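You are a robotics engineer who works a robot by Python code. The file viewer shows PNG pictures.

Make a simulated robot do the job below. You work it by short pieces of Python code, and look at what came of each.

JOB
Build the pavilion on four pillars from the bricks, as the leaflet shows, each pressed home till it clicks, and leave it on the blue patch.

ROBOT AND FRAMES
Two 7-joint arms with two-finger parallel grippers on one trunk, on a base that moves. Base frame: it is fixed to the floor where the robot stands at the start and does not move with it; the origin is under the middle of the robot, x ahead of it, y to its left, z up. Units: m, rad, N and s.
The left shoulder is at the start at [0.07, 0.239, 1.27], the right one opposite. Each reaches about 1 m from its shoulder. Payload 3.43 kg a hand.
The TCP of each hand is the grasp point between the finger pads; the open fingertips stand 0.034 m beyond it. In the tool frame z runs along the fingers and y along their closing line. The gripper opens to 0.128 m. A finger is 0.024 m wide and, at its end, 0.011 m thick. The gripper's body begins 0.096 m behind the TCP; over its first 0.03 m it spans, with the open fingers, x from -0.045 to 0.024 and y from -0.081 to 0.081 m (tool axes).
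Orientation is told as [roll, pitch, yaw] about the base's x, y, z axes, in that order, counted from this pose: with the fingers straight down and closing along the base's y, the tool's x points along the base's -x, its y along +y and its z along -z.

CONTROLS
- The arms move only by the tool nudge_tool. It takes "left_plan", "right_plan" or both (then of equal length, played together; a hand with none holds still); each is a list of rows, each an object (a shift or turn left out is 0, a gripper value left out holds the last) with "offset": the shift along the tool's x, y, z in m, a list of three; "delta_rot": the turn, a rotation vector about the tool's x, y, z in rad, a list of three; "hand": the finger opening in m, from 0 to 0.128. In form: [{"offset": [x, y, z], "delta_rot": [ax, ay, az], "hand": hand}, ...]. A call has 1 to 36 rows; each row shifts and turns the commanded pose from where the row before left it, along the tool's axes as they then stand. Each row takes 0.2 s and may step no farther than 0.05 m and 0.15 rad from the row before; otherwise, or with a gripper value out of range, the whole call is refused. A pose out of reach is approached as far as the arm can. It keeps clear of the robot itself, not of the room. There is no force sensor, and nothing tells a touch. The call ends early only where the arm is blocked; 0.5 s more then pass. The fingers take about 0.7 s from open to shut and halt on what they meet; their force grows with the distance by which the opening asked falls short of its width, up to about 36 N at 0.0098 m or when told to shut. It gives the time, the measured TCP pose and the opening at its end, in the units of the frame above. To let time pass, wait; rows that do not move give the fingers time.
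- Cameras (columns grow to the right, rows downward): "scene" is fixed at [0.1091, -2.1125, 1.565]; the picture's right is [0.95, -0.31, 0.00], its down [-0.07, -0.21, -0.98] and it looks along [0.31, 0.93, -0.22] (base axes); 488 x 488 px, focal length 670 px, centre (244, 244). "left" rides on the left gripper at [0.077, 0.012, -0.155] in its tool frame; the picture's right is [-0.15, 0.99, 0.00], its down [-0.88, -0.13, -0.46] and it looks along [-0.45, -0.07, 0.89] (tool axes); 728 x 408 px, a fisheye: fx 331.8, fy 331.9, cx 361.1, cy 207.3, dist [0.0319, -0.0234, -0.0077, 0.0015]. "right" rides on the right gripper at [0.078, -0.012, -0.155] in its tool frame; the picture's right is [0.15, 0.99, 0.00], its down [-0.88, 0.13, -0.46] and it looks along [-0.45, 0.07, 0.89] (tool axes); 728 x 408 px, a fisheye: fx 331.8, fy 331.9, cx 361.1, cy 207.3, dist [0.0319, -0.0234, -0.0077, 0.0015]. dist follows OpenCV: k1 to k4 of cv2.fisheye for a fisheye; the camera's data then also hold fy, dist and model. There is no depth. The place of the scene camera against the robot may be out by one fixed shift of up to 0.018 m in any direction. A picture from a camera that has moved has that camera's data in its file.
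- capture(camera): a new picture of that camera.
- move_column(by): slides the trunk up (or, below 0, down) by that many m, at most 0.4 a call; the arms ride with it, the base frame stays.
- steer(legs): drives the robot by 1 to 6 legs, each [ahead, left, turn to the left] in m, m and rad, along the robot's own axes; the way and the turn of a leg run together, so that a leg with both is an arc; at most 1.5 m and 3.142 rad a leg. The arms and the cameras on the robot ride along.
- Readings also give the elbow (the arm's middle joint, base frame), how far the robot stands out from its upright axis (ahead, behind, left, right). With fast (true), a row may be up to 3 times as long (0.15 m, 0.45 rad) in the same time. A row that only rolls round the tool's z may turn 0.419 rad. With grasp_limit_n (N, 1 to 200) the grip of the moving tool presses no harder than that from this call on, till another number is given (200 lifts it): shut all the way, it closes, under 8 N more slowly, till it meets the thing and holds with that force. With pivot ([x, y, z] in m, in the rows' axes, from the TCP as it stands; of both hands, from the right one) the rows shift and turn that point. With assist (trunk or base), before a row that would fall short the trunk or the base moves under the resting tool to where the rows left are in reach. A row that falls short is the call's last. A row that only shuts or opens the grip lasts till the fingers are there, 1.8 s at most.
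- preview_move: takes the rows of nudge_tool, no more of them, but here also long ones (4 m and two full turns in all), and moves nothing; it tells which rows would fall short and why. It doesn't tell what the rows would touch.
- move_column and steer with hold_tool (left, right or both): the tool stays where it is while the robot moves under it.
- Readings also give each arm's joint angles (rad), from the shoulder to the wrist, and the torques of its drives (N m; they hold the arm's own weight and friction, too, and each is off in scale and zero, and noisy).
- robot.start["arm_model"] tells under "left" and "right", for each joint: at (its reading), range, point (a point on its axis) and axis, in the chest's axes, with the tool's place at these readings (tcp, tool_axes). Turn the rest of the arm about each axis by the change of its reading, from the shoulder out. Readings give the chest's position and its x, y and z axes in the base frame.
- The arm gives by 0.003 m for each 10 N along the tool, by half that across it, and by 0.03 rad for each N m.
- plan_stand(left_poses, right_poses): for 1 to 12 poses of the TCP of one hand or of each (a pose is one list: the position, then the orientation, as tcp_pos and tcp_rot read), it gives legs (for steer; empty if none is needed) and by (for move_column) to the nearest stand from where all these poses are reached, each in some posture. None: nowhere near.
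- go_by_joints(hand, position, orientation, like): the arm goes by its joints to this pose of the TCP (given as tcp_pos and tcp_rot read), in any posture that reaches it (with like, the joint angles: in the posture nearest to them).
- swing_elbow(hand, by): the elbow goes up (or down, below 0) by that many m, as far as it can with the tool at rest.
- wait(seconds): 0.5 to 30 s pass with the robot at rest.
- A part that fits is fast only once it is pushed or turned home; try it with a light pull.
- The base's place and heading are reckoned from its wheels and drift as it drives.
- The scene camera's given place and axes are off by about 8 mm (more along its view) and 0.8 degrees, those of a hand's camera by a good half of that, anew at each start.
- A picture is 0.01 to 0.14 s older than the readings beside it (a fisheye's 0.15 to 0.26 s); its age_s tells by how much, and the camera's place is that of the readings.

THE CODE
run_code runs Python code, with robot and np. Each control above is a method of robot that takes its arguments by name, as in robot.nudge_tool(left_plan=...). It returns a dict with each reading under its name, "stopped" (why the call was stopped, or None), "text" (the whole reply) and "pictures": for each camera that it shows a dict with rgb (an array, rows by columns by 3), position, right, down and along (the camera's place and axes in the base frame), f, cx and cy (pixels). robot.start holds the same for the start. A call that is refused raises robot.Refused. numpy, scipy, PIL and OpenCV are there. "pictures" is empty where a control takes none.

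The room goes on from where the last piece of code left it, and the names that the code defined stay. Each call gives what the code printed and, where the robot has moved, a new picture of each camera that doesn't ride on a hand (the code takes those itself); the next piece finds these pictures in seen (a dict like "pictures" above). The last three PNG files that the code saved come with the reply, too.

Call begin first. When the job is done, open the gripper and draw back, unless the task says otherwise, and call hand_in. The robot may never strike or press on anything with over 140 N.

Request:
begin()

```text
The code runs in /workdir/runs/start0.
t: 0.0
left_tcp_pos: [0.4821, 0.1996, 1.2308]
left_tcp_rot: [-0.001, 0.0, 0.001]
left_grip_width: 0.128
left_joint angles: [1.768, 0.738, -1.227, 2.065, -1.203, 1.908, -1.726]
left_joint torques: [17.95, -1.58, 9.54, -3.15, 0.06, -0.01, -0.02]
left_elbow: [0.3987, 0.5008, 1.3456]
right_tcp_pos: [0.5021, -0.1451, 1.1804]
right_tcp_rot: [0.0, 0.001, -0.001]
right_grip_width: 0.1281
right_joint angles: [1.967, 0.646, -1.649, 2.046, -1.218, 1.571, -1.754]
right_joint torques: [18.44, -1.56, 9.21, -2.03, 0.19, 0.09, 0.01]
right_elbow: [0.4046, -0.4707, 1.4104]
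trunk travel left (down, up): [-0.75, 0.19]
robot x, y, heading: [0.0012, -0.0018, -0.004]
stands out: [0.547, 0.299, 0.584, 0.541]
chest position: [0.0044, 0.0, 1.2691]
chest axes: [[1.0, 0.0, -0.004], [0.0, 1.0, -0.0002], [0.004, 0.0002, 1.0]]
at 0 s; pictures: scene
```

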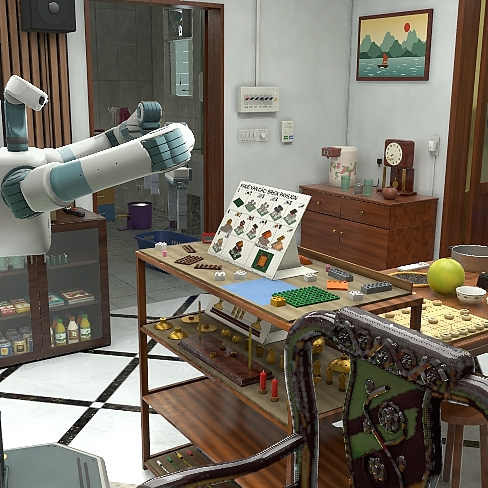

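```python
from PIL import Image
import json
print(robot.start.keys())
print(robot.start['arm_model'])
def save(p,name,scale=1):
    im=Image.fromarray(p['rgb'])
    if scale!=1: im=im.resize((int(im.width*scale),int(im.height*scale)),Image.LANCZOS)
    im.save(name)
r=robot.capture(camera='left'); pl=r['pictures']['left']; save(pl,'l.png',1.5)
r=robot.capture(camera='right'); pr=r['pictures']['right']; save(pr,'r.png',1.5)
print({k:v for k,v in pr.items() if k!='rgb'})
print(r['text'])
s=robot.start['pictures']['scene']
Image.fromarray(s['rgb'][160:340,120:430]).resize((1240,720),Image.LANCZOS).save('s.png')
```

```text
dict_keys(['stopped', 'text', 't', 'left_tcp_pos', 'left_tcp_rot', 'left_grip_width', 'left_joint angles', 'left_joint torques', 'left_elbow', 'right_tcp_pos', 'right_tcp_rot', 'right_grip_width', 'right_joint angles', 'right_joint torques', 'right_elbow', 'trunk travel left (down, up)', 'robot x, y, heading', 'stands out', 'chest position', 'chest axes', 'pictures', 'arm_model'])
{'left': {'at': [1.76749, 0.73827, -1.22697, 2.06507, -1.20253, 1.90764, -1.72543], 'range': [[-1.15192, 2.96706], [-0.40143, 2.56563], [-2.56563, 2.56563], [0.03491, 2.51327], [-2.86234, 2.86234], [-2.00713, 2.00713], [-3.00197, 3.00197]], 'point': [[0.0649, 0.163, 0.0007], [0.0649, 0.2392, 0.0007], [0.158, 0.3257, 0.0196], [0.3934, 0.5048, 0.0788], [0.4383, 0.4129, 0.1259], [0.4712, 0.1995, 0.2018], [0.4716, 0.1995, 0.1468]], 'axis': [[0.0, -1.0, -0.0002], [-0.1994, -0.0002, 0.9799], [-0.7247, -0.673, -0.1476], [0.4101, -0.2492, -0.8773], [-0.1437, 0.9323, -0.3319], [0.9879, 0.1549, 0.0075], [-0.0076, 0.0004, 1.0]], 'slides': [False, False, False, False, False, False, False], 'tcp': [0.473, 0.1995, -0.0341], 'tool_axes': [[-1.0, -0.001, -0.0076], [-0.001, 1.0, -0.0004], [0.0076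, -0.0004, -1.0]]}, 'right': {'at': [1.96768, 0.64612, -1.64951, 2.04553, -1.21894, 1.57097, -1.75406], 'range': [[-1.15192, 2.96706], [-0.40143, 2.56563], [-2.56563, 2.56563], [0.03491, 2.51327], [-2.86234, 2.86234], [-2.00713, 2.00713], [-3.00197, 3.00197]], 'point': [[0.0649, -0.1635, 0.0006], [0.0649, -0.2397, 0.0006], [0.1594, -0.3171, 0.0406], [0.3988, -0.4717, 0.1393], [0.4486, -0.3714, 0.1509], [0.4905, -0.1464, 0.1514], [0.4908, -0.1464, 0.0964]], 'axis': [[0.0, -1.0, -0.0002], [0.3902, 0.0002, -0.9207], [0.7351, -0.6022, 0.3114], [-0.3455, 0.0625, 0.9363], [0.1829, 0.9831, 0.0018], [-0.9831, 0.1829, -0.0068], [0.007, 0.0003, -1.0]], 'slides': [False, False, False, False, False, False, False], 'tcp': [0.4921, -0.1463, -0.0846], 'tool_axes': [[-1.0, 0.0007, -0.007], [0.0007, 1.0, 0.0003], [0.007, 0.0003, -1.0]]}}
{'position': array([ 0.4243, -0.1572,  1.3352]), 'right': array([-0.1468,  0.9891, -0.001 ]), 'down': array([0.8809, 0.1312, 0.4547]), 'along': array([ 0.45  ,  0.0659, -0.8907]), 'f': 331.8, 'cx': 361.1, 'cy': 207.3, 'fy': 331.9, 'dist': array([ 0.0319, -0.0234, -0.0077,  0.0015]), 'model': 'fisheye', 'age_s': 0.225}
taken
at 0 s; pictures: l.png, r.png, s.png
```

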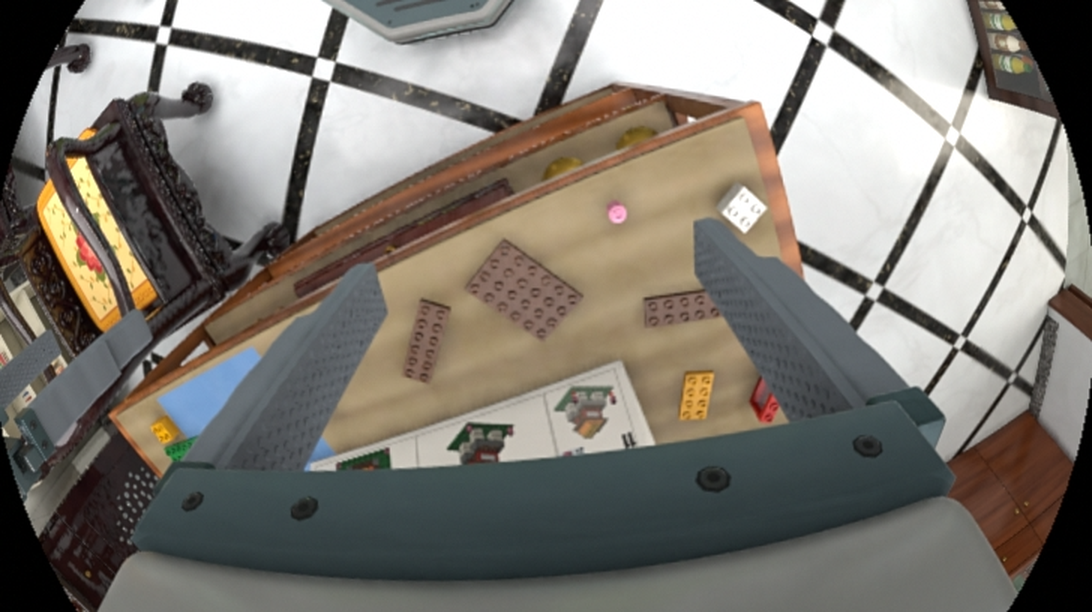

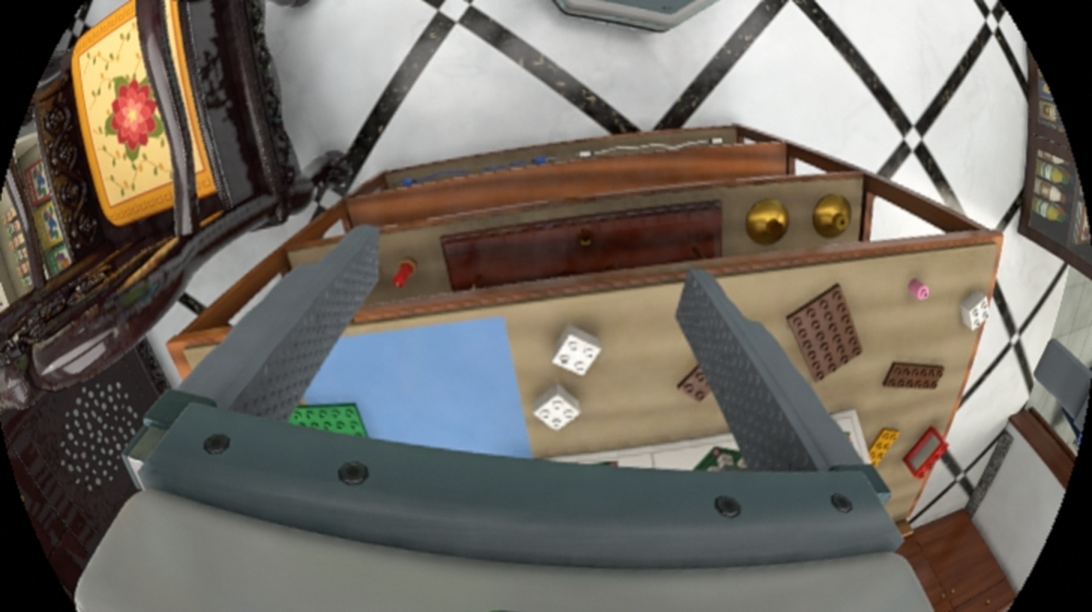

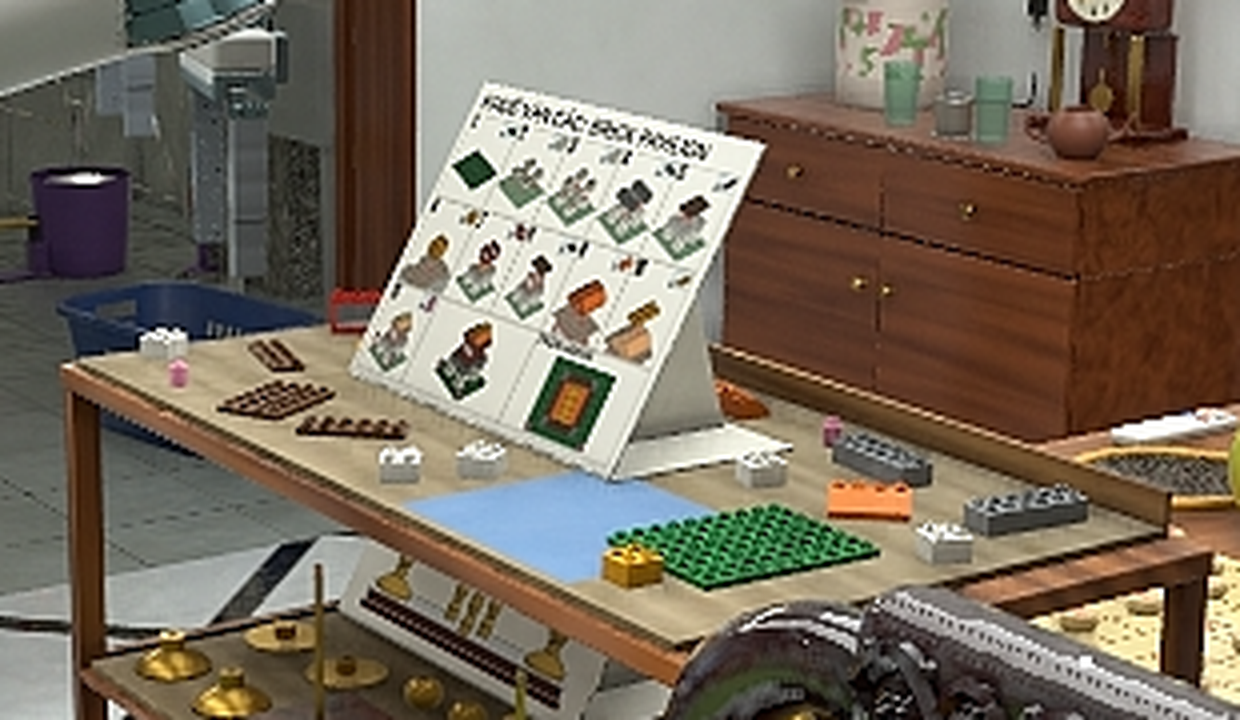

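```python
import cv2
from scipy.spatial.transform import Rotation as Rot
from PIL import Image, ImageDraw
R0=np.diag([-1.,1,-1])
def RR(rpy): return Rot.from_euler('xyz',rpy).as_matrix()@R0
def rpy_of(R): return Rot.from_matrix(R@R0.T).as_euler('xyz')
def camR(p): 
    M=np.stack([p['right'],p['down'],p['along']],1); U,_,Vt=np.linalg.svd(M); return U@Vt
def proj(p,P):
    P=np.asarray(P,float); sh=P.shape[:-1]
    Q=(P.reshape(-1,3)-p['position'])@camR(p)
    if p.get('model')=='fisheye':
        r=np.hypot(Q[:,0],Q[:,1])+1e-12; th=np.arctan2(r,Q[:,2]); k=p['dist']
        td=th*(1+k[0]*th**2+k[1]*th**4+k[2]*th**6+k[3]*th**8)
        td=np.where(th>1.45,10,td)
        u=p['f']*td*Q[:,0]/r+p['cx']; v=p['fy']*td*Q[:,1]/r+p['cy']
    else:
        u=p['f']*Q[:,0]/Q[:,2]+p['cx']; v=p['f']*Q[:,1]/Q[:,2]+p['cy']
    return np.stack([u,v],-1).reshape(*sh,2)
def ray(p,uv):
    uv=np.asarray(uv,float); sh=uv.shape[:-1]; uv=uv.reshape(-1,2)
    x=(uv[:,0]-p['cx'])/p['f']; y=(uv[:,1]-p['cy'])/p.get('fy',p['f'])
    if p.get('model')=='fisheye':
        td=np.hypot(x,y)+1e-12; th=td.copy(); k=p['dist']
        for _ in range(20):
            f=th*(1+k[0]*th**2+k[1]*th**4+k[2]*th**6+k[3]*th**8)-td
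            df=1+3*k[0]*th**2+5*k[1]*th**4+7*k[2]*th**6+9*k[3]*th**8
            th=th-f/df
        d=np.stack([np.sin(th)*x/td,np.sin(th)*y/td,np.cos(th)],1)
    else:
        d=np.stack([x,y,np.ones_like(x)],1); d/=np.linalg.norm(d,axis=1,keepdims=True)
    return (d@camR(p).T).reshape(*sh,3)
def onz(p,uv,z):
    d=ray(p,uv); t=(z-p['position'][2])/d[...,2]; return p['position']+d*t[...,None]
def tri(obs):
    A=np.zeros((3,3));b=np.zeros(3)
    for p,uv in obs:
        d=ray(p,uv);M=np.eye(3)-np.outer(d,d);A+=M;b+=M@p['position']
    X=np.linalg.solve(A,b)
    return X,[np.round(proj(p,X)-uv,1) for p,uv in obs]
np.set_printoptions(precision=4,suppress=True,linewidth=160)
for a,b in [((617,213),(919,289)),((505,240),(838,284)),((583,294),(861,351)),((543,340),(819,380)),((468,287),(786,317)),((620,361),(855,410)),((760,101),(1002,232))]:
    print(tri([(pl,np.array(a)/1.5),(pr,np.array(b)/1.5)]))
```

```text
(array([0.5377, 0.2617, 0.945 ]), [array([-0.1, -0.4]), array([-0.1,  0.4])])
(array([0.5525, 0.1547, 0.938 ]), [array([0. , 0.3]), array([ 0. , -0.3])])
(array([0.6207, 0.2216, 0.9378]), [array([0.1, 0.9]), array([ 0.1, -0.8])])
(array([0.6598, 0.1754, 0.9463]), [array([-0.1, -0.6]), array([-0.1,  0.5])])
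(array([0.5962, 0.1094, 0.9368]), [array([0.1, 0.5]), array([ 0.1, -0.5])])
(array([0.6984, 0.2523, 0.9434]), [array([-0.1, -1. ]), array([-0.1,  0.9])])
(array([0.4482, 0.4202, 0.91  ]), [array([-0.1, -0.6]), array([-0.1,  0.5])])
at 0 s; pictures: none, as the robot has not moved
```

```python
def ortho(p,x0,x1,y0,y1,z,res=0.001,grid=0.05,name=None):
    # image: up=+x, left=+y
    H=int(round((x1-x0)/res));W=int(round((y1-y0)/res))
    xs=x1-(np.arange(H)+.5)*res; ys=y1-(np.arange(W)+.5)*res
    P=np.stack([np.repeat(xs[:,None],W,1),np.repeat(ys[None],H,0),np.full((H,W),z)],-1)
    uv=proj(p,P).astype(np.float32)
    im=Image.fromarray(cv2.remap(p['rgb'],uv[...,0],uv[...,1],cv2.INTER_CUBIC))
    if grid:
        d=ImageDraw.Draw(im,'RGBA')
        for x in np.arange(np.ceil(x0/grid),x1/grid)*grid:
            v=(x1-x)/res; d.line([(0,v),(W,v)],fill=(0,255,255,70)); d.text((2,v),f'{x:.3f}',fill=(255,0,0))
        for y in np.arange(np.ceil(y0/grid),y1/grid)*grid:
            u=(y1-y)/res; d.line([(u,0),(u,H)],fill=(0,255,255,70)); d.text((u,2),f'{y:.3f}',fill=(255,0,0))
    if name: im.save(name)
    return im
ortho(pl,0.35,1.1,-0.65,0.6,0.935,name='l.png');ortho(pr,0.35,1.1,-0.65,0.6,0.935,name='r.png');ortho(s,0.35,1.1,-0.65,0.6,0.935,name='s.png')
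for uv in [(120+485/4,160+83/4),(120+767/4,160+146/4),(120+610/4,160+478/4),(120+350/4,160+375/4)]:
    print(onz(s,uv,0.935), ray(s,uv))
```

```text
[1.602  2.4827 0.935 ] [ 0.3064  0.9431 -0.1293]
[1.7833 1.6376 0.935 ] [ 0.4029  0.9026 -0.1516]
[ 0.8964 -0.0356  0.935 ] [ 0.341   0.8996 -0.2729]
[0.7827 0.3965 0.935 ] [ 0.252   0.9386 -0.2357]
at 0 s; pictures: l.png, r.png, s.png
```

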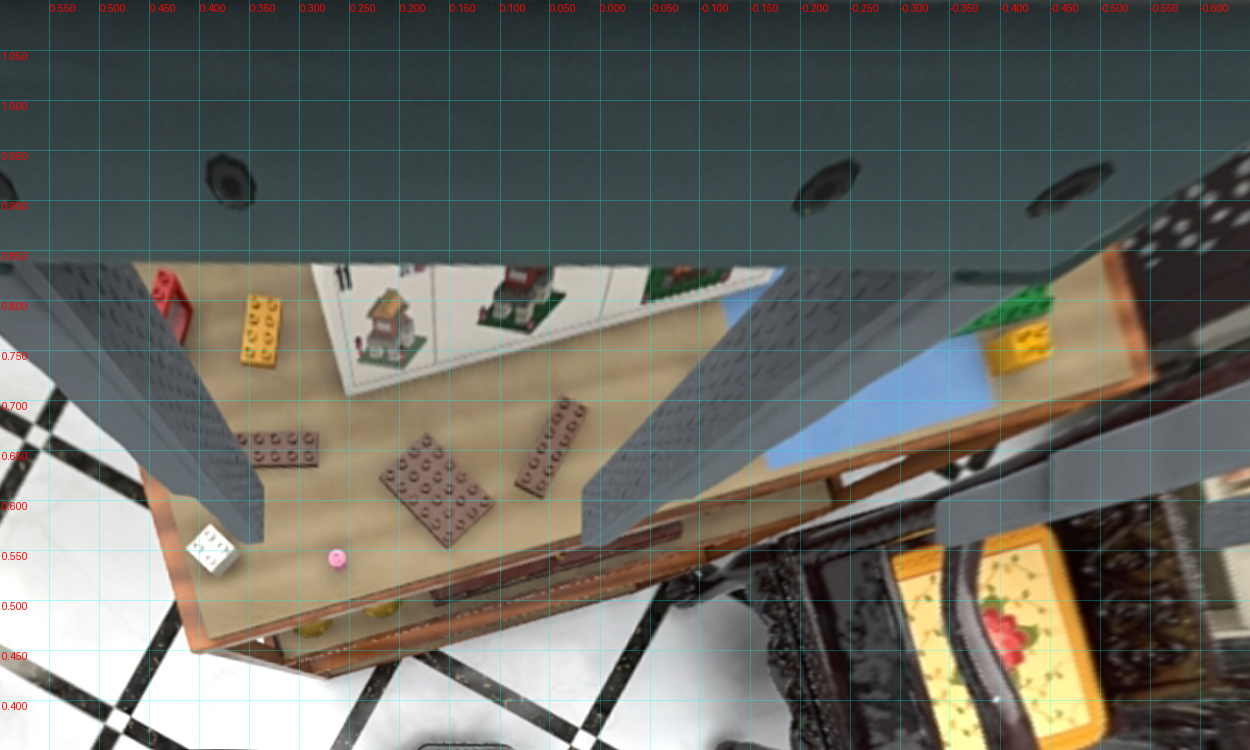

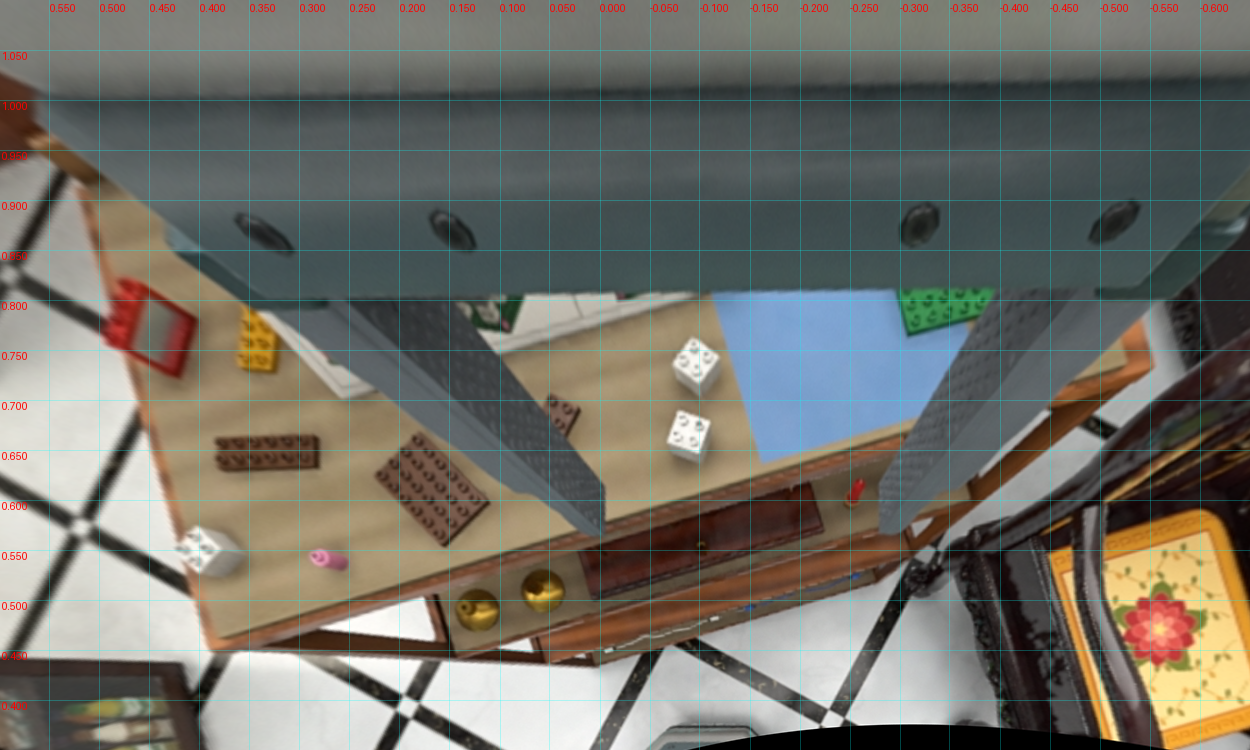

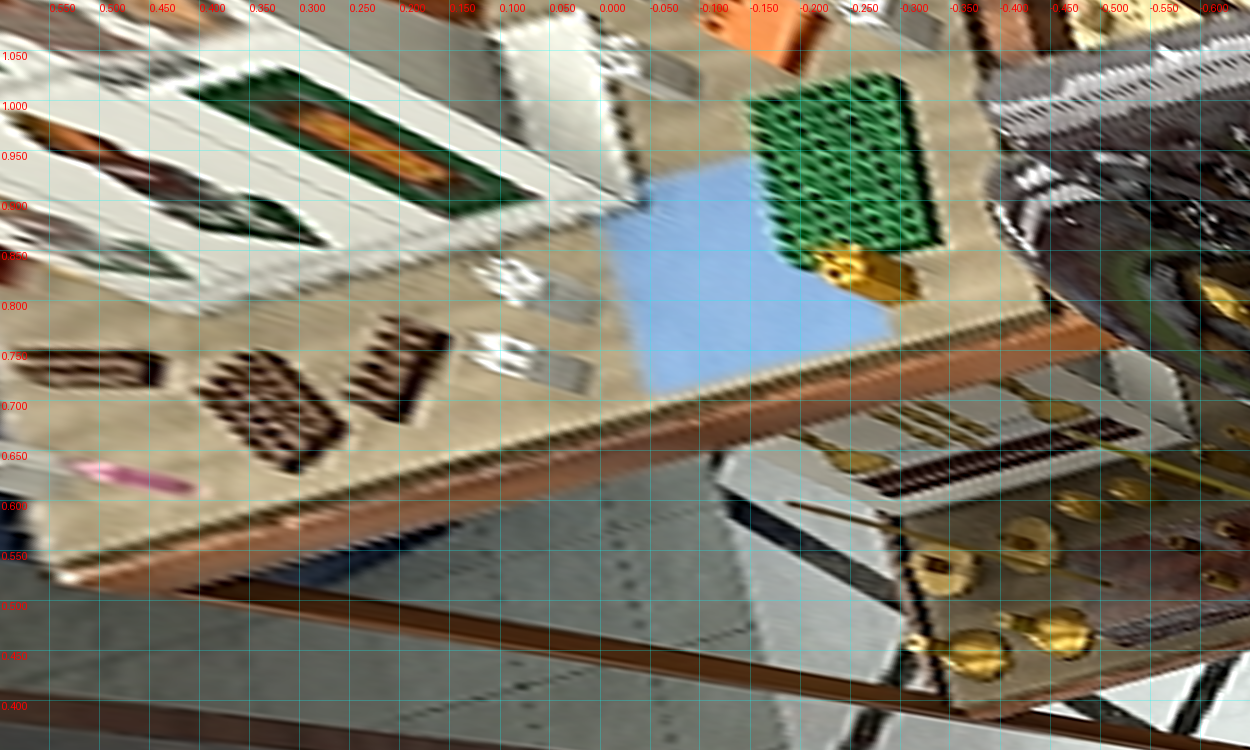

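```python
ST={'last':robot.start}
def upd(r):
    if 'left_tcp_pos' in r: ST['last']=r
    return r
def meas(h):
    r=ST['last']; return np.array(r[h+'_tcp_pos']),RR(r[h+'_tcp_rot'])
CMD={h:meas(h) for h in('left','right')}
def sync(h=None):
    for k in ([h] if h else ['left','right']): CMD[k]=meas(k)
def mkrows(p0,Ra,p1,Rb,step=0.04,rstep=0.12,nmin=1):
    rv=Rot.from_matrix(Ra.T@Rb).as_rotvec()
    n=max(nmin,int(np.ceil(np.linalg.norm(p1-p0)/step-1e-9)),int(np.ceil(np.linalg.norm(rv)/rstep-1e-9)))
    rows=[];R=Ra.copy();dR=Rot.from_rotvec(rv/n).as_matrix()
    for i in range(n):
        rows.append({'offset':[float(v) for v in R.T@((p1-p0)/n)],'delta_rot':[float(v) for v in rv/n]}); R=R@dR
    return rows
def move(h,pos=None,R=None,grip=None,step=0.04,rstep=0.12,check=True,verbose=True,**kw):
    p0,Ra=CMD[h]
    p1=p0 if pos is None else np.array(pos,float); Rb=Ra if R is None else R
    rows=mkrows(p0,Ra,p1,Rb,step,rstep)
    if grip is not None: rows[0]['hand']=float(grip)
    for i in range(0,len(rows),36):
        r=upd(robot.nudge_tool(**{h+'_plan':rows[i:i+36]},**kw))
        if r['stopped']: break
    CMD[h]=(p1,Rb)
    pm,Rm=meas(h); e=pm-p1; er=Rot.from_matrix(Rm@Rb.T).as_rotvec()
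    if verbose: print(h,'at',pm,'err mm',np.round(e*1000,1),'rot err',np.round(er,3),'grip',r[h+'_grip_width'],'t',r['t'])
    if r['stopped']:
        print('STOPPED',r['stopped']); print(r['text']); sync(h); raise RuntimeError('stopped')
    return r
def prev(h,pos,R):
    p0,Ra=CMD[h]; rows=mkrows(p0,Ra,np.array(pos,float),R,0.05,0.15)
    if len(rows)>36: rows=mkrows(p0,Ra,np.array(pos,float),R,0.2,0.4)
    r=robot.preview_move(**{h+'_plan':rows}); print(r['text']); return r
def TR(yaw=0,pitch=0,roll=0): return RR([roll,pitch,yaw])
PICS=[]
def cap(h):
    r=robot.capture(camera=h); p=r['pictures'][h]; p['tcp']=meas(h) if h!='scene' else None; PICS.append(p); return p
def view(p,target,up=(0,0,1),fov=40,size=(1000,800),name=None):
    z=np.array(target,float)-p['position']; z/=np.linalg.norm(z)
    x=np.cross(z,np.array(up,float)); x/=np.linalg.norm(x); y=np.cross(z,x)
    W,H=size; f=W/2/np.tan(np.radians(fov)/2)
    u,v=np.meshgrid(np.arange(W)-W/2,np.arange(H)-H/2)
    P=p['position']+(u[...,None]*x+v[...,None]*y+f*z)/f
    uv=proj(p,P).astype(np.float32)
    rgb=cv2.remap(p['rgb'],uv[...,0],uv[...,1],cv2.INTER_CUBIC)
    if name: Image.fromarray(rgb).save(name)
    return dict(rgb=rgb,position=p['position'],right=x,down=y,along=z,f=f,cx=W/2,cy=H/2)
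def show(p,name,scale=1.5):
    im=Image.fromarray(p['rgb'][::-1,::-1]); im=im.resize((int(im.width*scale),int(im.height*scale)),Image.LANCZOS); im.save(name)
prev('left',[0.60,0.05,1.27],TR(0.26,-0.9))
```

```text
every row is in reach
at 0 s; pictures: scene
```

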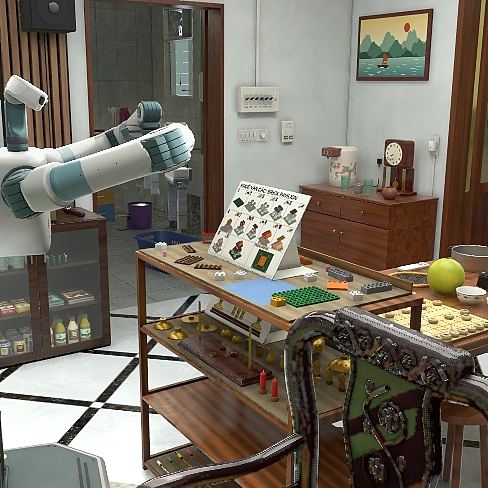

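```python
move('right',[0.62,-0.30,1.28],TR(0.26,-0.2))
move('left',[0.64,0.04,1.22],TR(0.26,-0.9))
p=cap('left'); show(p,'l.png'); v=view(p,[0.83,0.06,1.07],fov=75,size=(1300,1000),name='v.png')
p2=cap('right'); show(p2,'r.png')
```

```text
right at [ 0.6192 -0.3014  1.2805] err mm [-0.8 -1.4  0.5] rot err [ 0.004  0.006 -0.001] grip 0.1281 t 1.9
left at [0.64   0.0396 1.2198] err mm [ 0.  -0.4 -0.2] rot err [ 0.004  0.    -0.002] grip 0.128 t 4.9
at 5 s; pictures: scene, l.png, v.png, r.png
```

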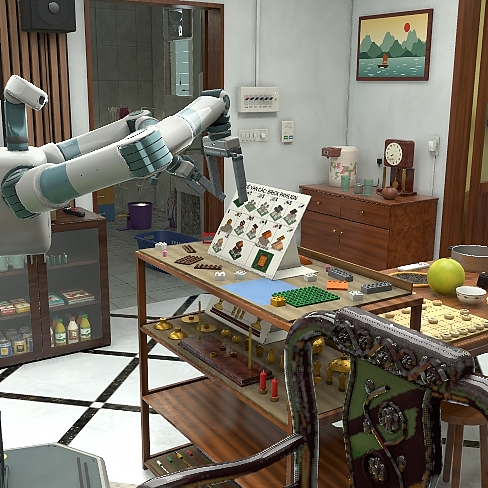

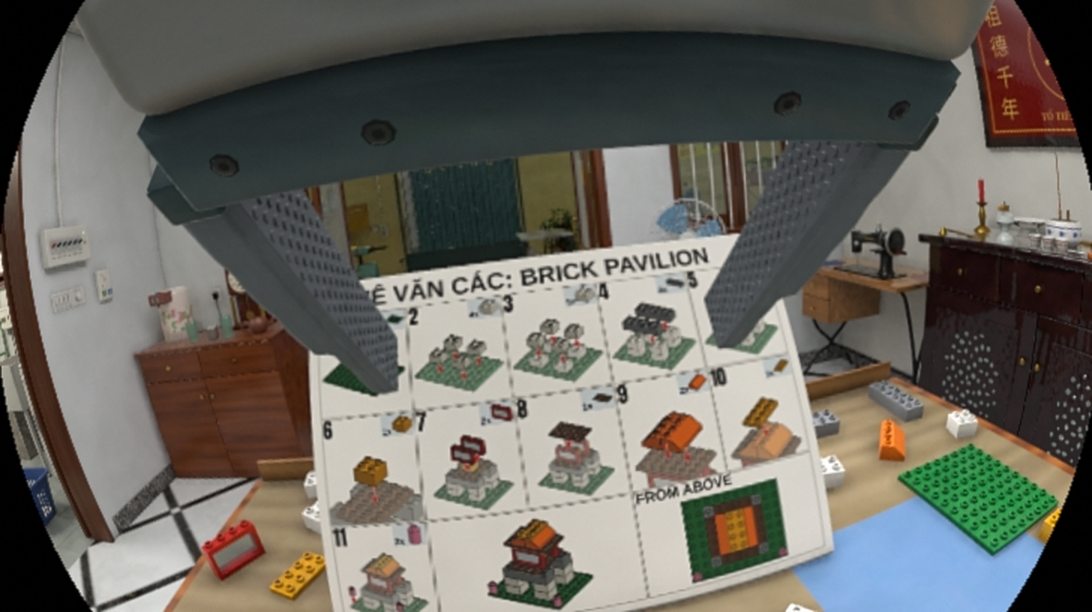

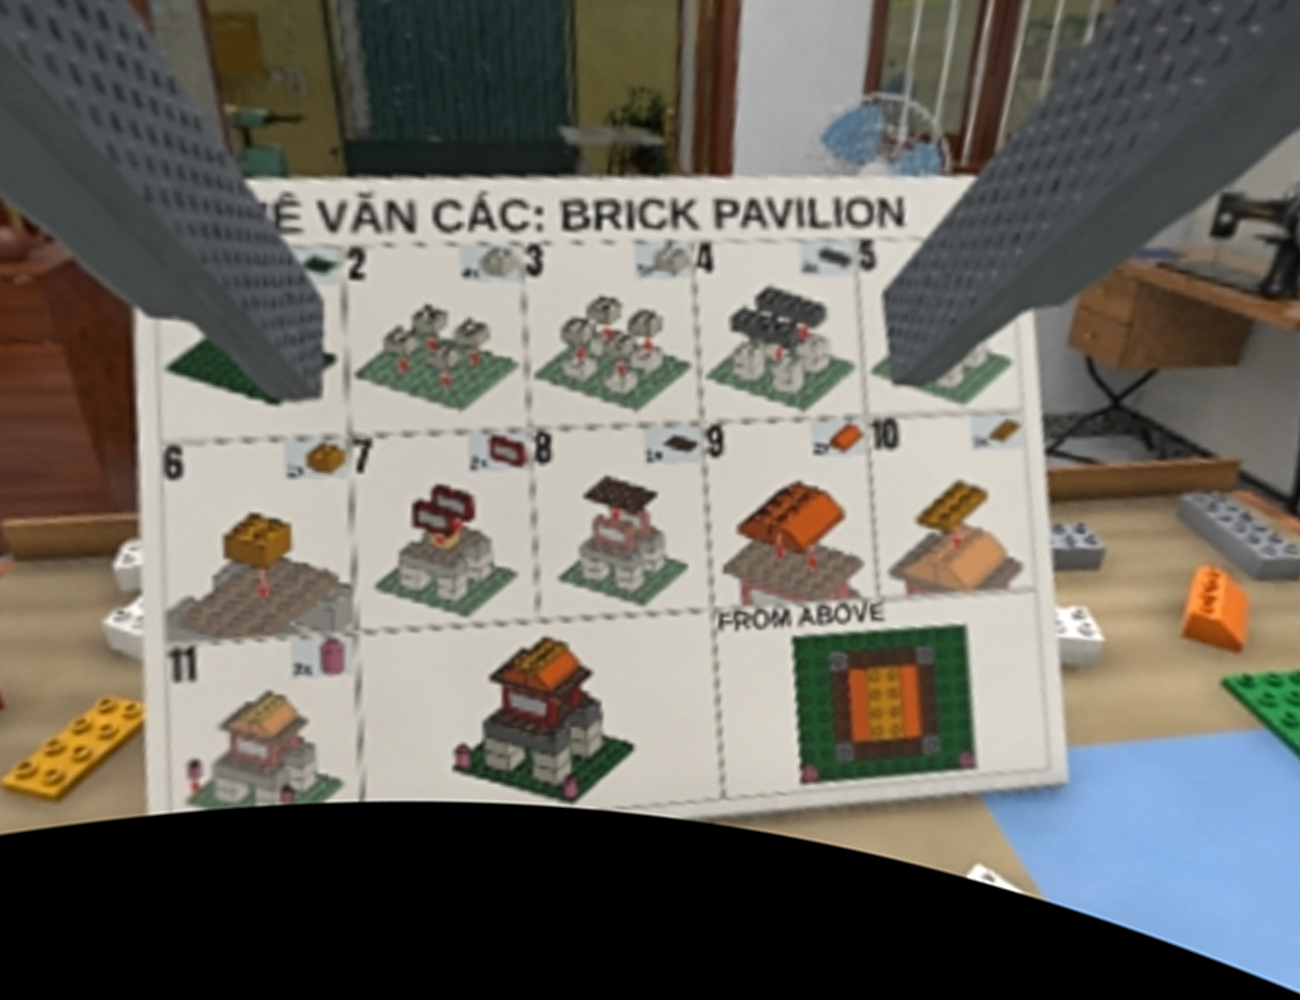

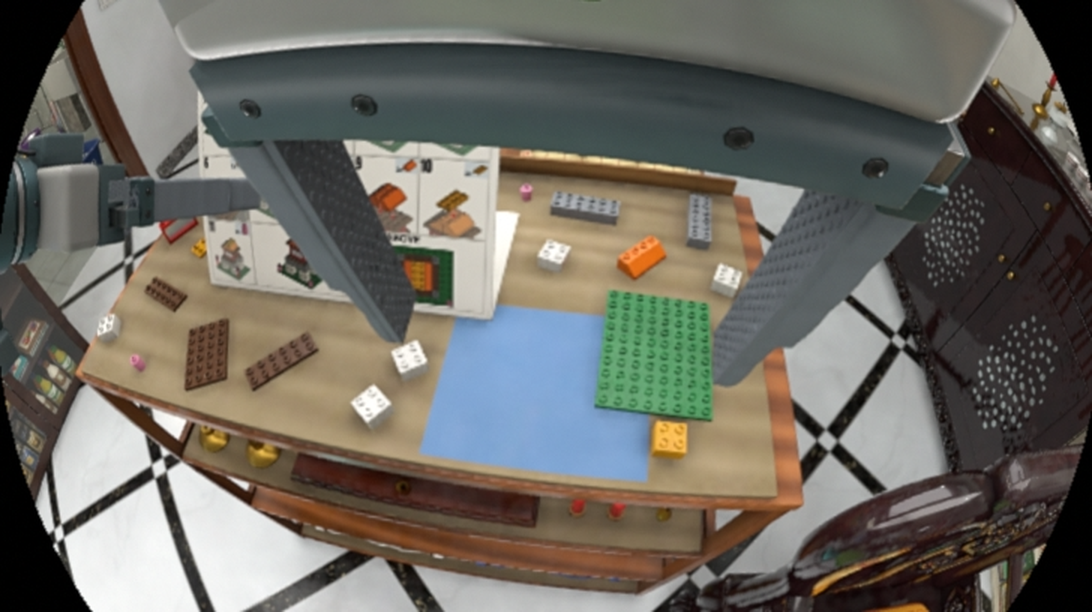

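```python
def U(u,v,scale=1.5): return np.array([727-((u+.5)/scale-.5),407-((v+.5)/scale-.5)])
pts=[]
for a,b in [((833,550),(491,318)),((776,479),(453,250)),((718,379),(427,166)),((340,537),(213,228)),((328,431),(206,163)),((623,395),(359,166)),((993,553),(596,406)),((900,479),(610,290))]:
    X,e=tri([(p,U(*a)),(p2,U(*b))]); print(X,e); pts.append(X)
pts=np.array(pts[:6]+[[0.6984,0.2523,0.9434]]); c=pts.mean(0); n=np.linalg.svd(pts-c)[2][2]; n*=np.sign(n[2]); print(c,n,(pts-c)@n)
def onplane(p,uv,c,n):
    d=ray(p,uv); return p['position']+d*((c-p['position'])@n/(d@n))
print(onplane(p,U(735,235),c,n),onplane(p,U(360,283),c,n))
LC,LN=c,n
```

```text
[ 0.8157 -0.153   0.9368] [array([1.1, 2.1]), array([-0. , -1.9])]
[ 0.8393 -0.0969  1.0084] [array([0.9, 1.7]), array([-0.2, -1.5])]
[ 0.8765 -0.0512  1.0907] [array([0.4, 0.7]), array([-0.2, -0.6])]
[0.7521 0.2664 1.0032] [array([-1.8, -3.4]), array([0.8, 2.1])]
[0.7898 0.273  1.089 ] [array([-1.6, -2.6]), array([0.9, 1.6])]
[0.8521 0.0299 1.0902] [array([-0.7, -1.2]), array([0.3, 1. ])]
[ 0.7575 -0.3074  0.9349] [array([1.2, 2.1]), array([ 0.2, -2.5])]
[ 0.915  -0.2696  0.9342] [array([1.6, 2.9]), array([-0.1, -3.1])]
[0.8034 0.0744 1.0231] [-0.8351 -0.2223  0.5032] [-0.0031  0.0007  0.0009 -0.0098  0.0003  0.003   0.0081]
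[ 0.9551 -0.0869  1.2036] [0.8644 0.2574 1.2051]
at 5 s; pictures: none, as the robot has not moved
```

```python
er=np.array([-LN[1],LN[0],0]); er/=np.linalg.norm(er); eu=np.cross(LN,er); print(er,eu)
def leafpic(p,a0,a1,b0,b1,res=0.00015,name=None):
    W=int((a1-a0)/res);H=int((b1-b0)/res)
    a,b=np.meshgrid(a0+np.arange(W)*res,b1-np.arange(H)*res)
    uv=proj(p,LC+a[...,None]*er+b[...,None]*eu).astype(np.float32)
    im=cv2.remap(p['rgb'],uv[...,0],uv[...,1],cv2.INTER_LANCZOS4)
    if name: Image.fromarray(im).save(name)
    return im
for X in pts: print((X-LC)@er,(X-LC)@eu)
def leafgo(a,b,d=0.07):
    move('left',LC+a*er+b*eu+d*LN,TR(0.26,-0.9))
LP={}
leafgo(-0.11,0.17); LP['a']=cap('left'); leafpic(LP['a'],-0.21,0.0,0.0,0.19,0.00016,'a.png')
leafgo(-0.11,0.05); LP['b']=cap('left'); leafpic(LP['b'],-0.21,0.0,-0.11,0.08,0.00016,'b.png')
```

```text
[ 0.2572 -0.9663  0.    ] [0.4862 0.1294 0.8642]
0.22287604303257275 -0.09801498618789475
0.17476224651451663 -0.01744881178417281
0.14010943504144874 0.07772284711440067
-0.1987908890565501 -0.017261725572936325
-0.19546130245007573 0.0760242263461572
0.05548370535816531 0.07588908474731251
-0.1989792384400775 -0.09691063466286663
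left at [0.7988 0.1878 1.2054] err mm [-0.5  0.7  0.2] rot err [ 0.004  0.003 -0.003] grip 0.128 t 6.9
left at [0.7396 0.1729 1.1007] err mm [-1.4  1.3 -0.8] rot err [ 0.004 -0.    -0.002] grip 0.128 t 8.0
at 8 s; pictures: scene, a.png, b.png
```

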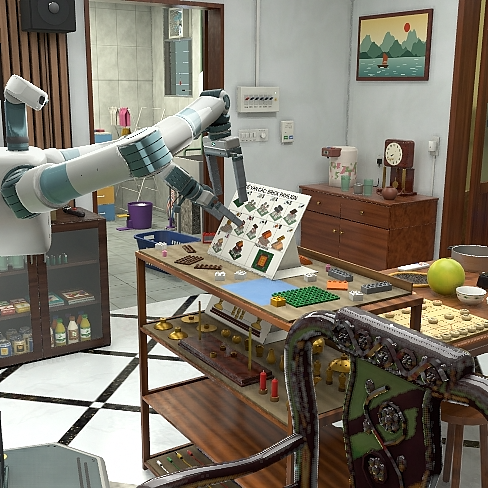

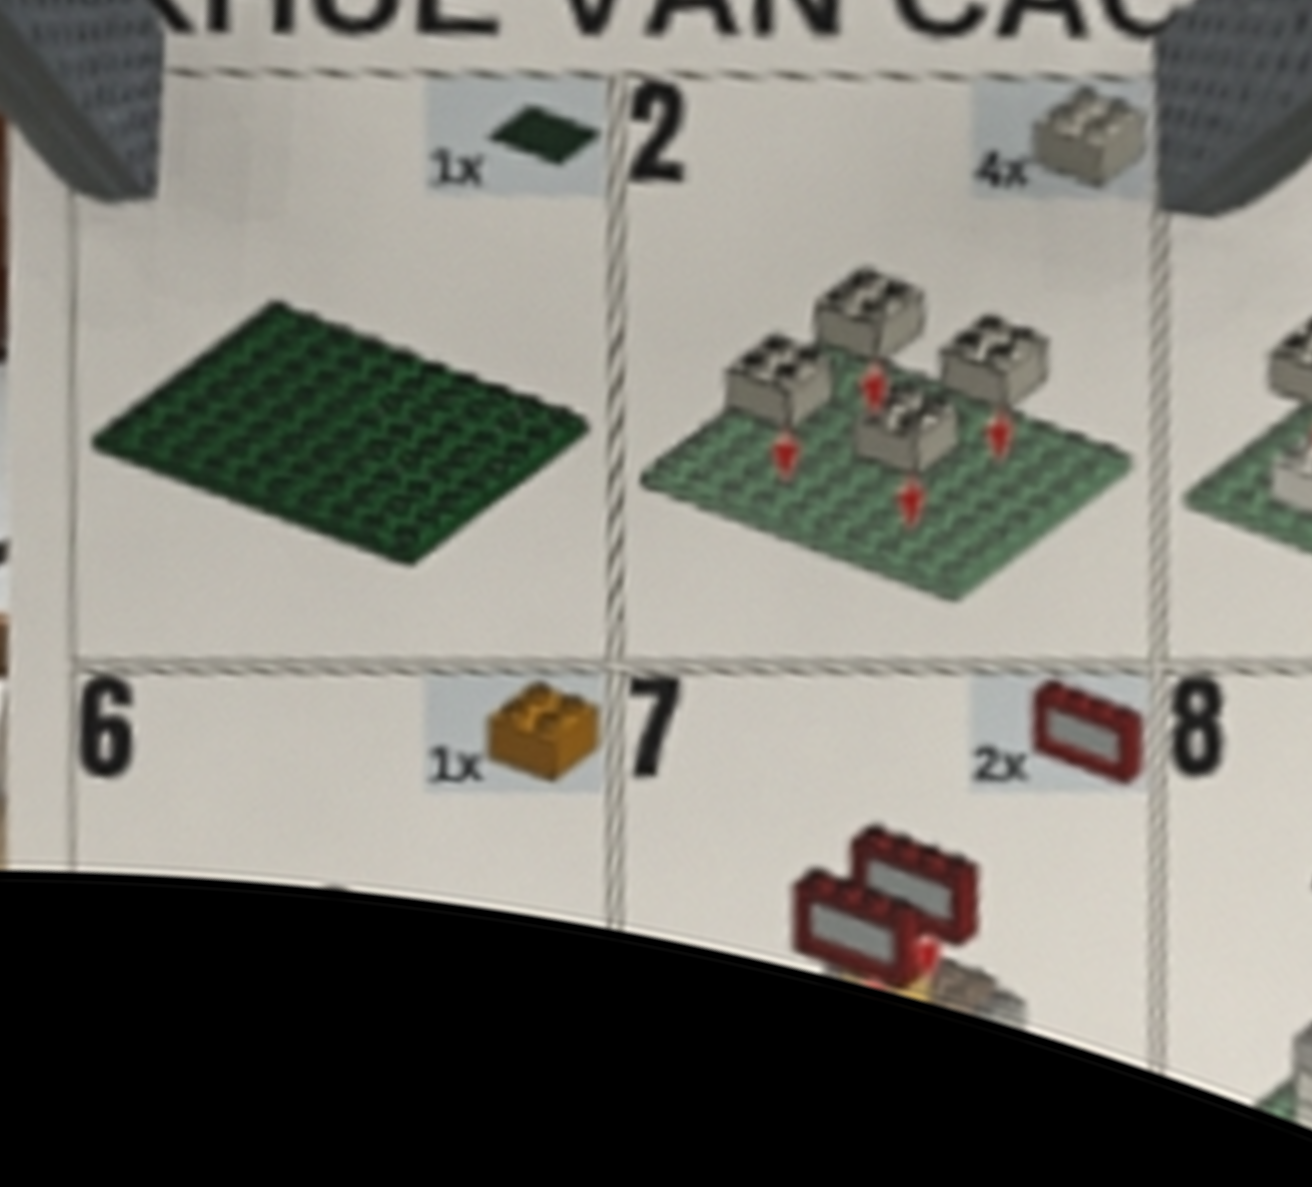

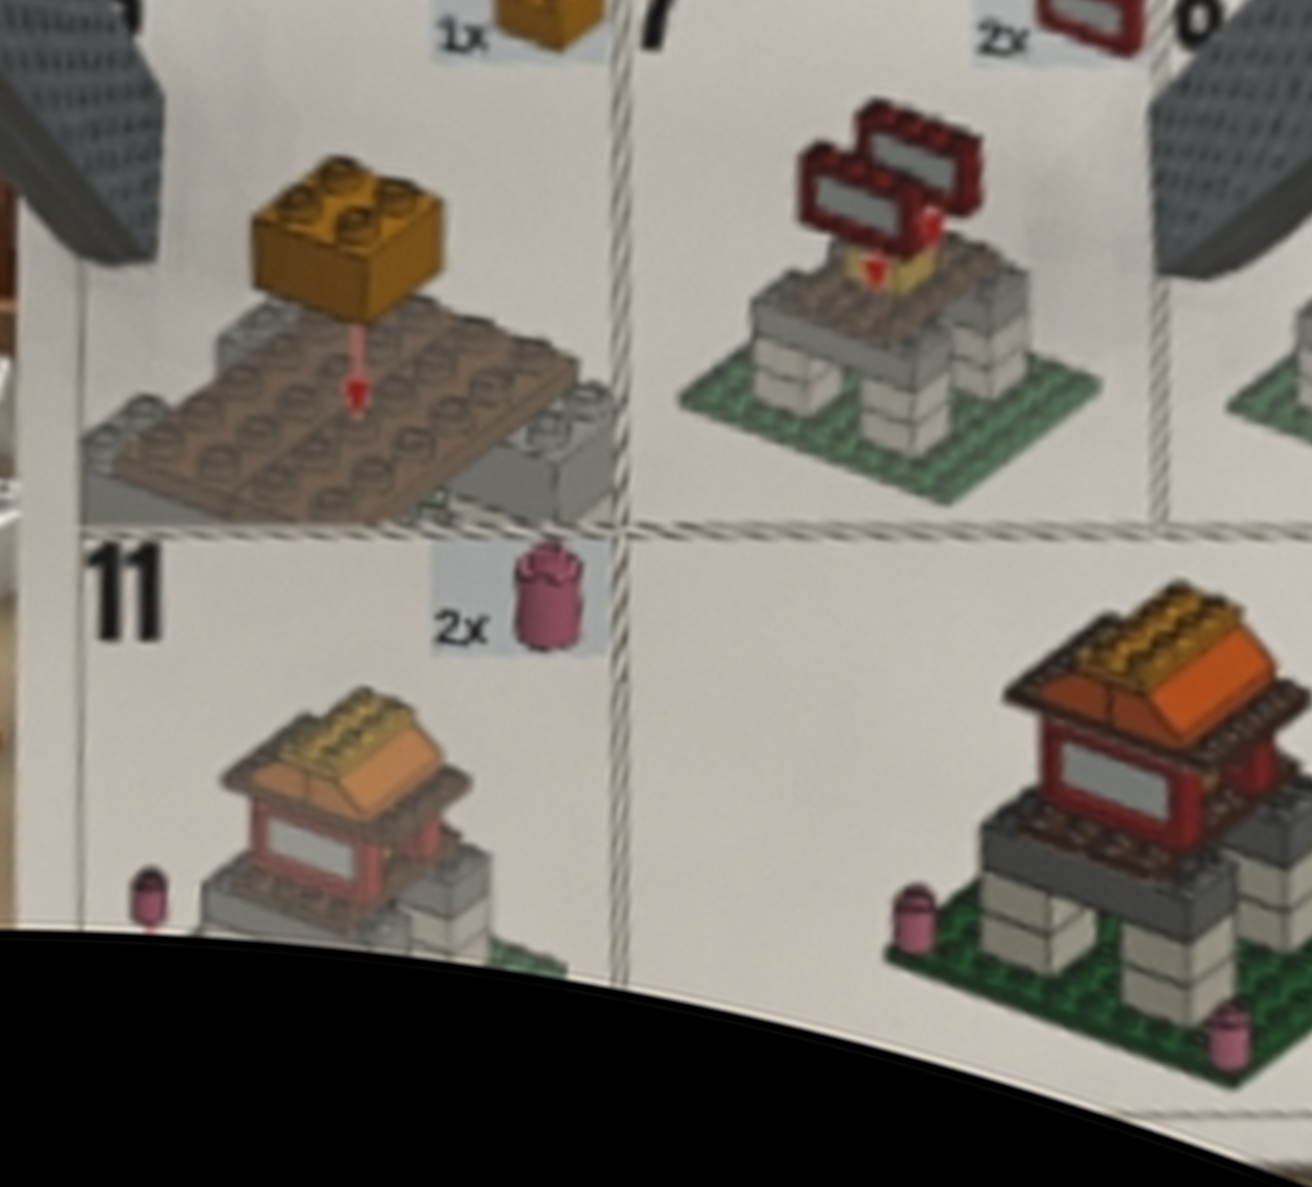

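```python
move('right',[0.62,-0.40,1.28],TR(0.26,-0.2))
leafgo(0.035,0.17); LP['c']=cap('left'); leafpic(LP['c'],-0.05,0.15,0.05,0.19,0.00015,'a.png')
leafgo(0.15,0.17); LP['d']=cap('left'); leafpic(LP['d'],0.04,0.24,0.05,0.19,0.00015,'b.png')
leafgo(0.15,0.08); LP['e']=cap('left'); leafpic(LP['e'],0.04,0.24,-0.05,0.09,0.00015,'c.png')
```

```text
right at [ 0.6169 -0.3996  1.281 ] err mm [-3.1  0.4  1. ] rot err [0.001 0.    0.   ] grip 0.1281 t 10.0
left at [0.8361 0.047  1.2071] err mm [-0.6  0.   1.9] rot err [0.004 0.004 0.002] grip 0.128 t 11.5
left at [ 0.8647 -0.0634  1.2055] err mm [-1.5  0.8  0.3] rot err [0.004 0.003 0.002] grip 0.128 t 12.8
left at [ 0.8217 -0.0758  1.1275] err mm [-0.8  0.   0.1] rot err [0.005 0.001 0.   ] grip 0.128 t 14.6
at 15 s; pictures: scene, a.png, b.png, c.png
```

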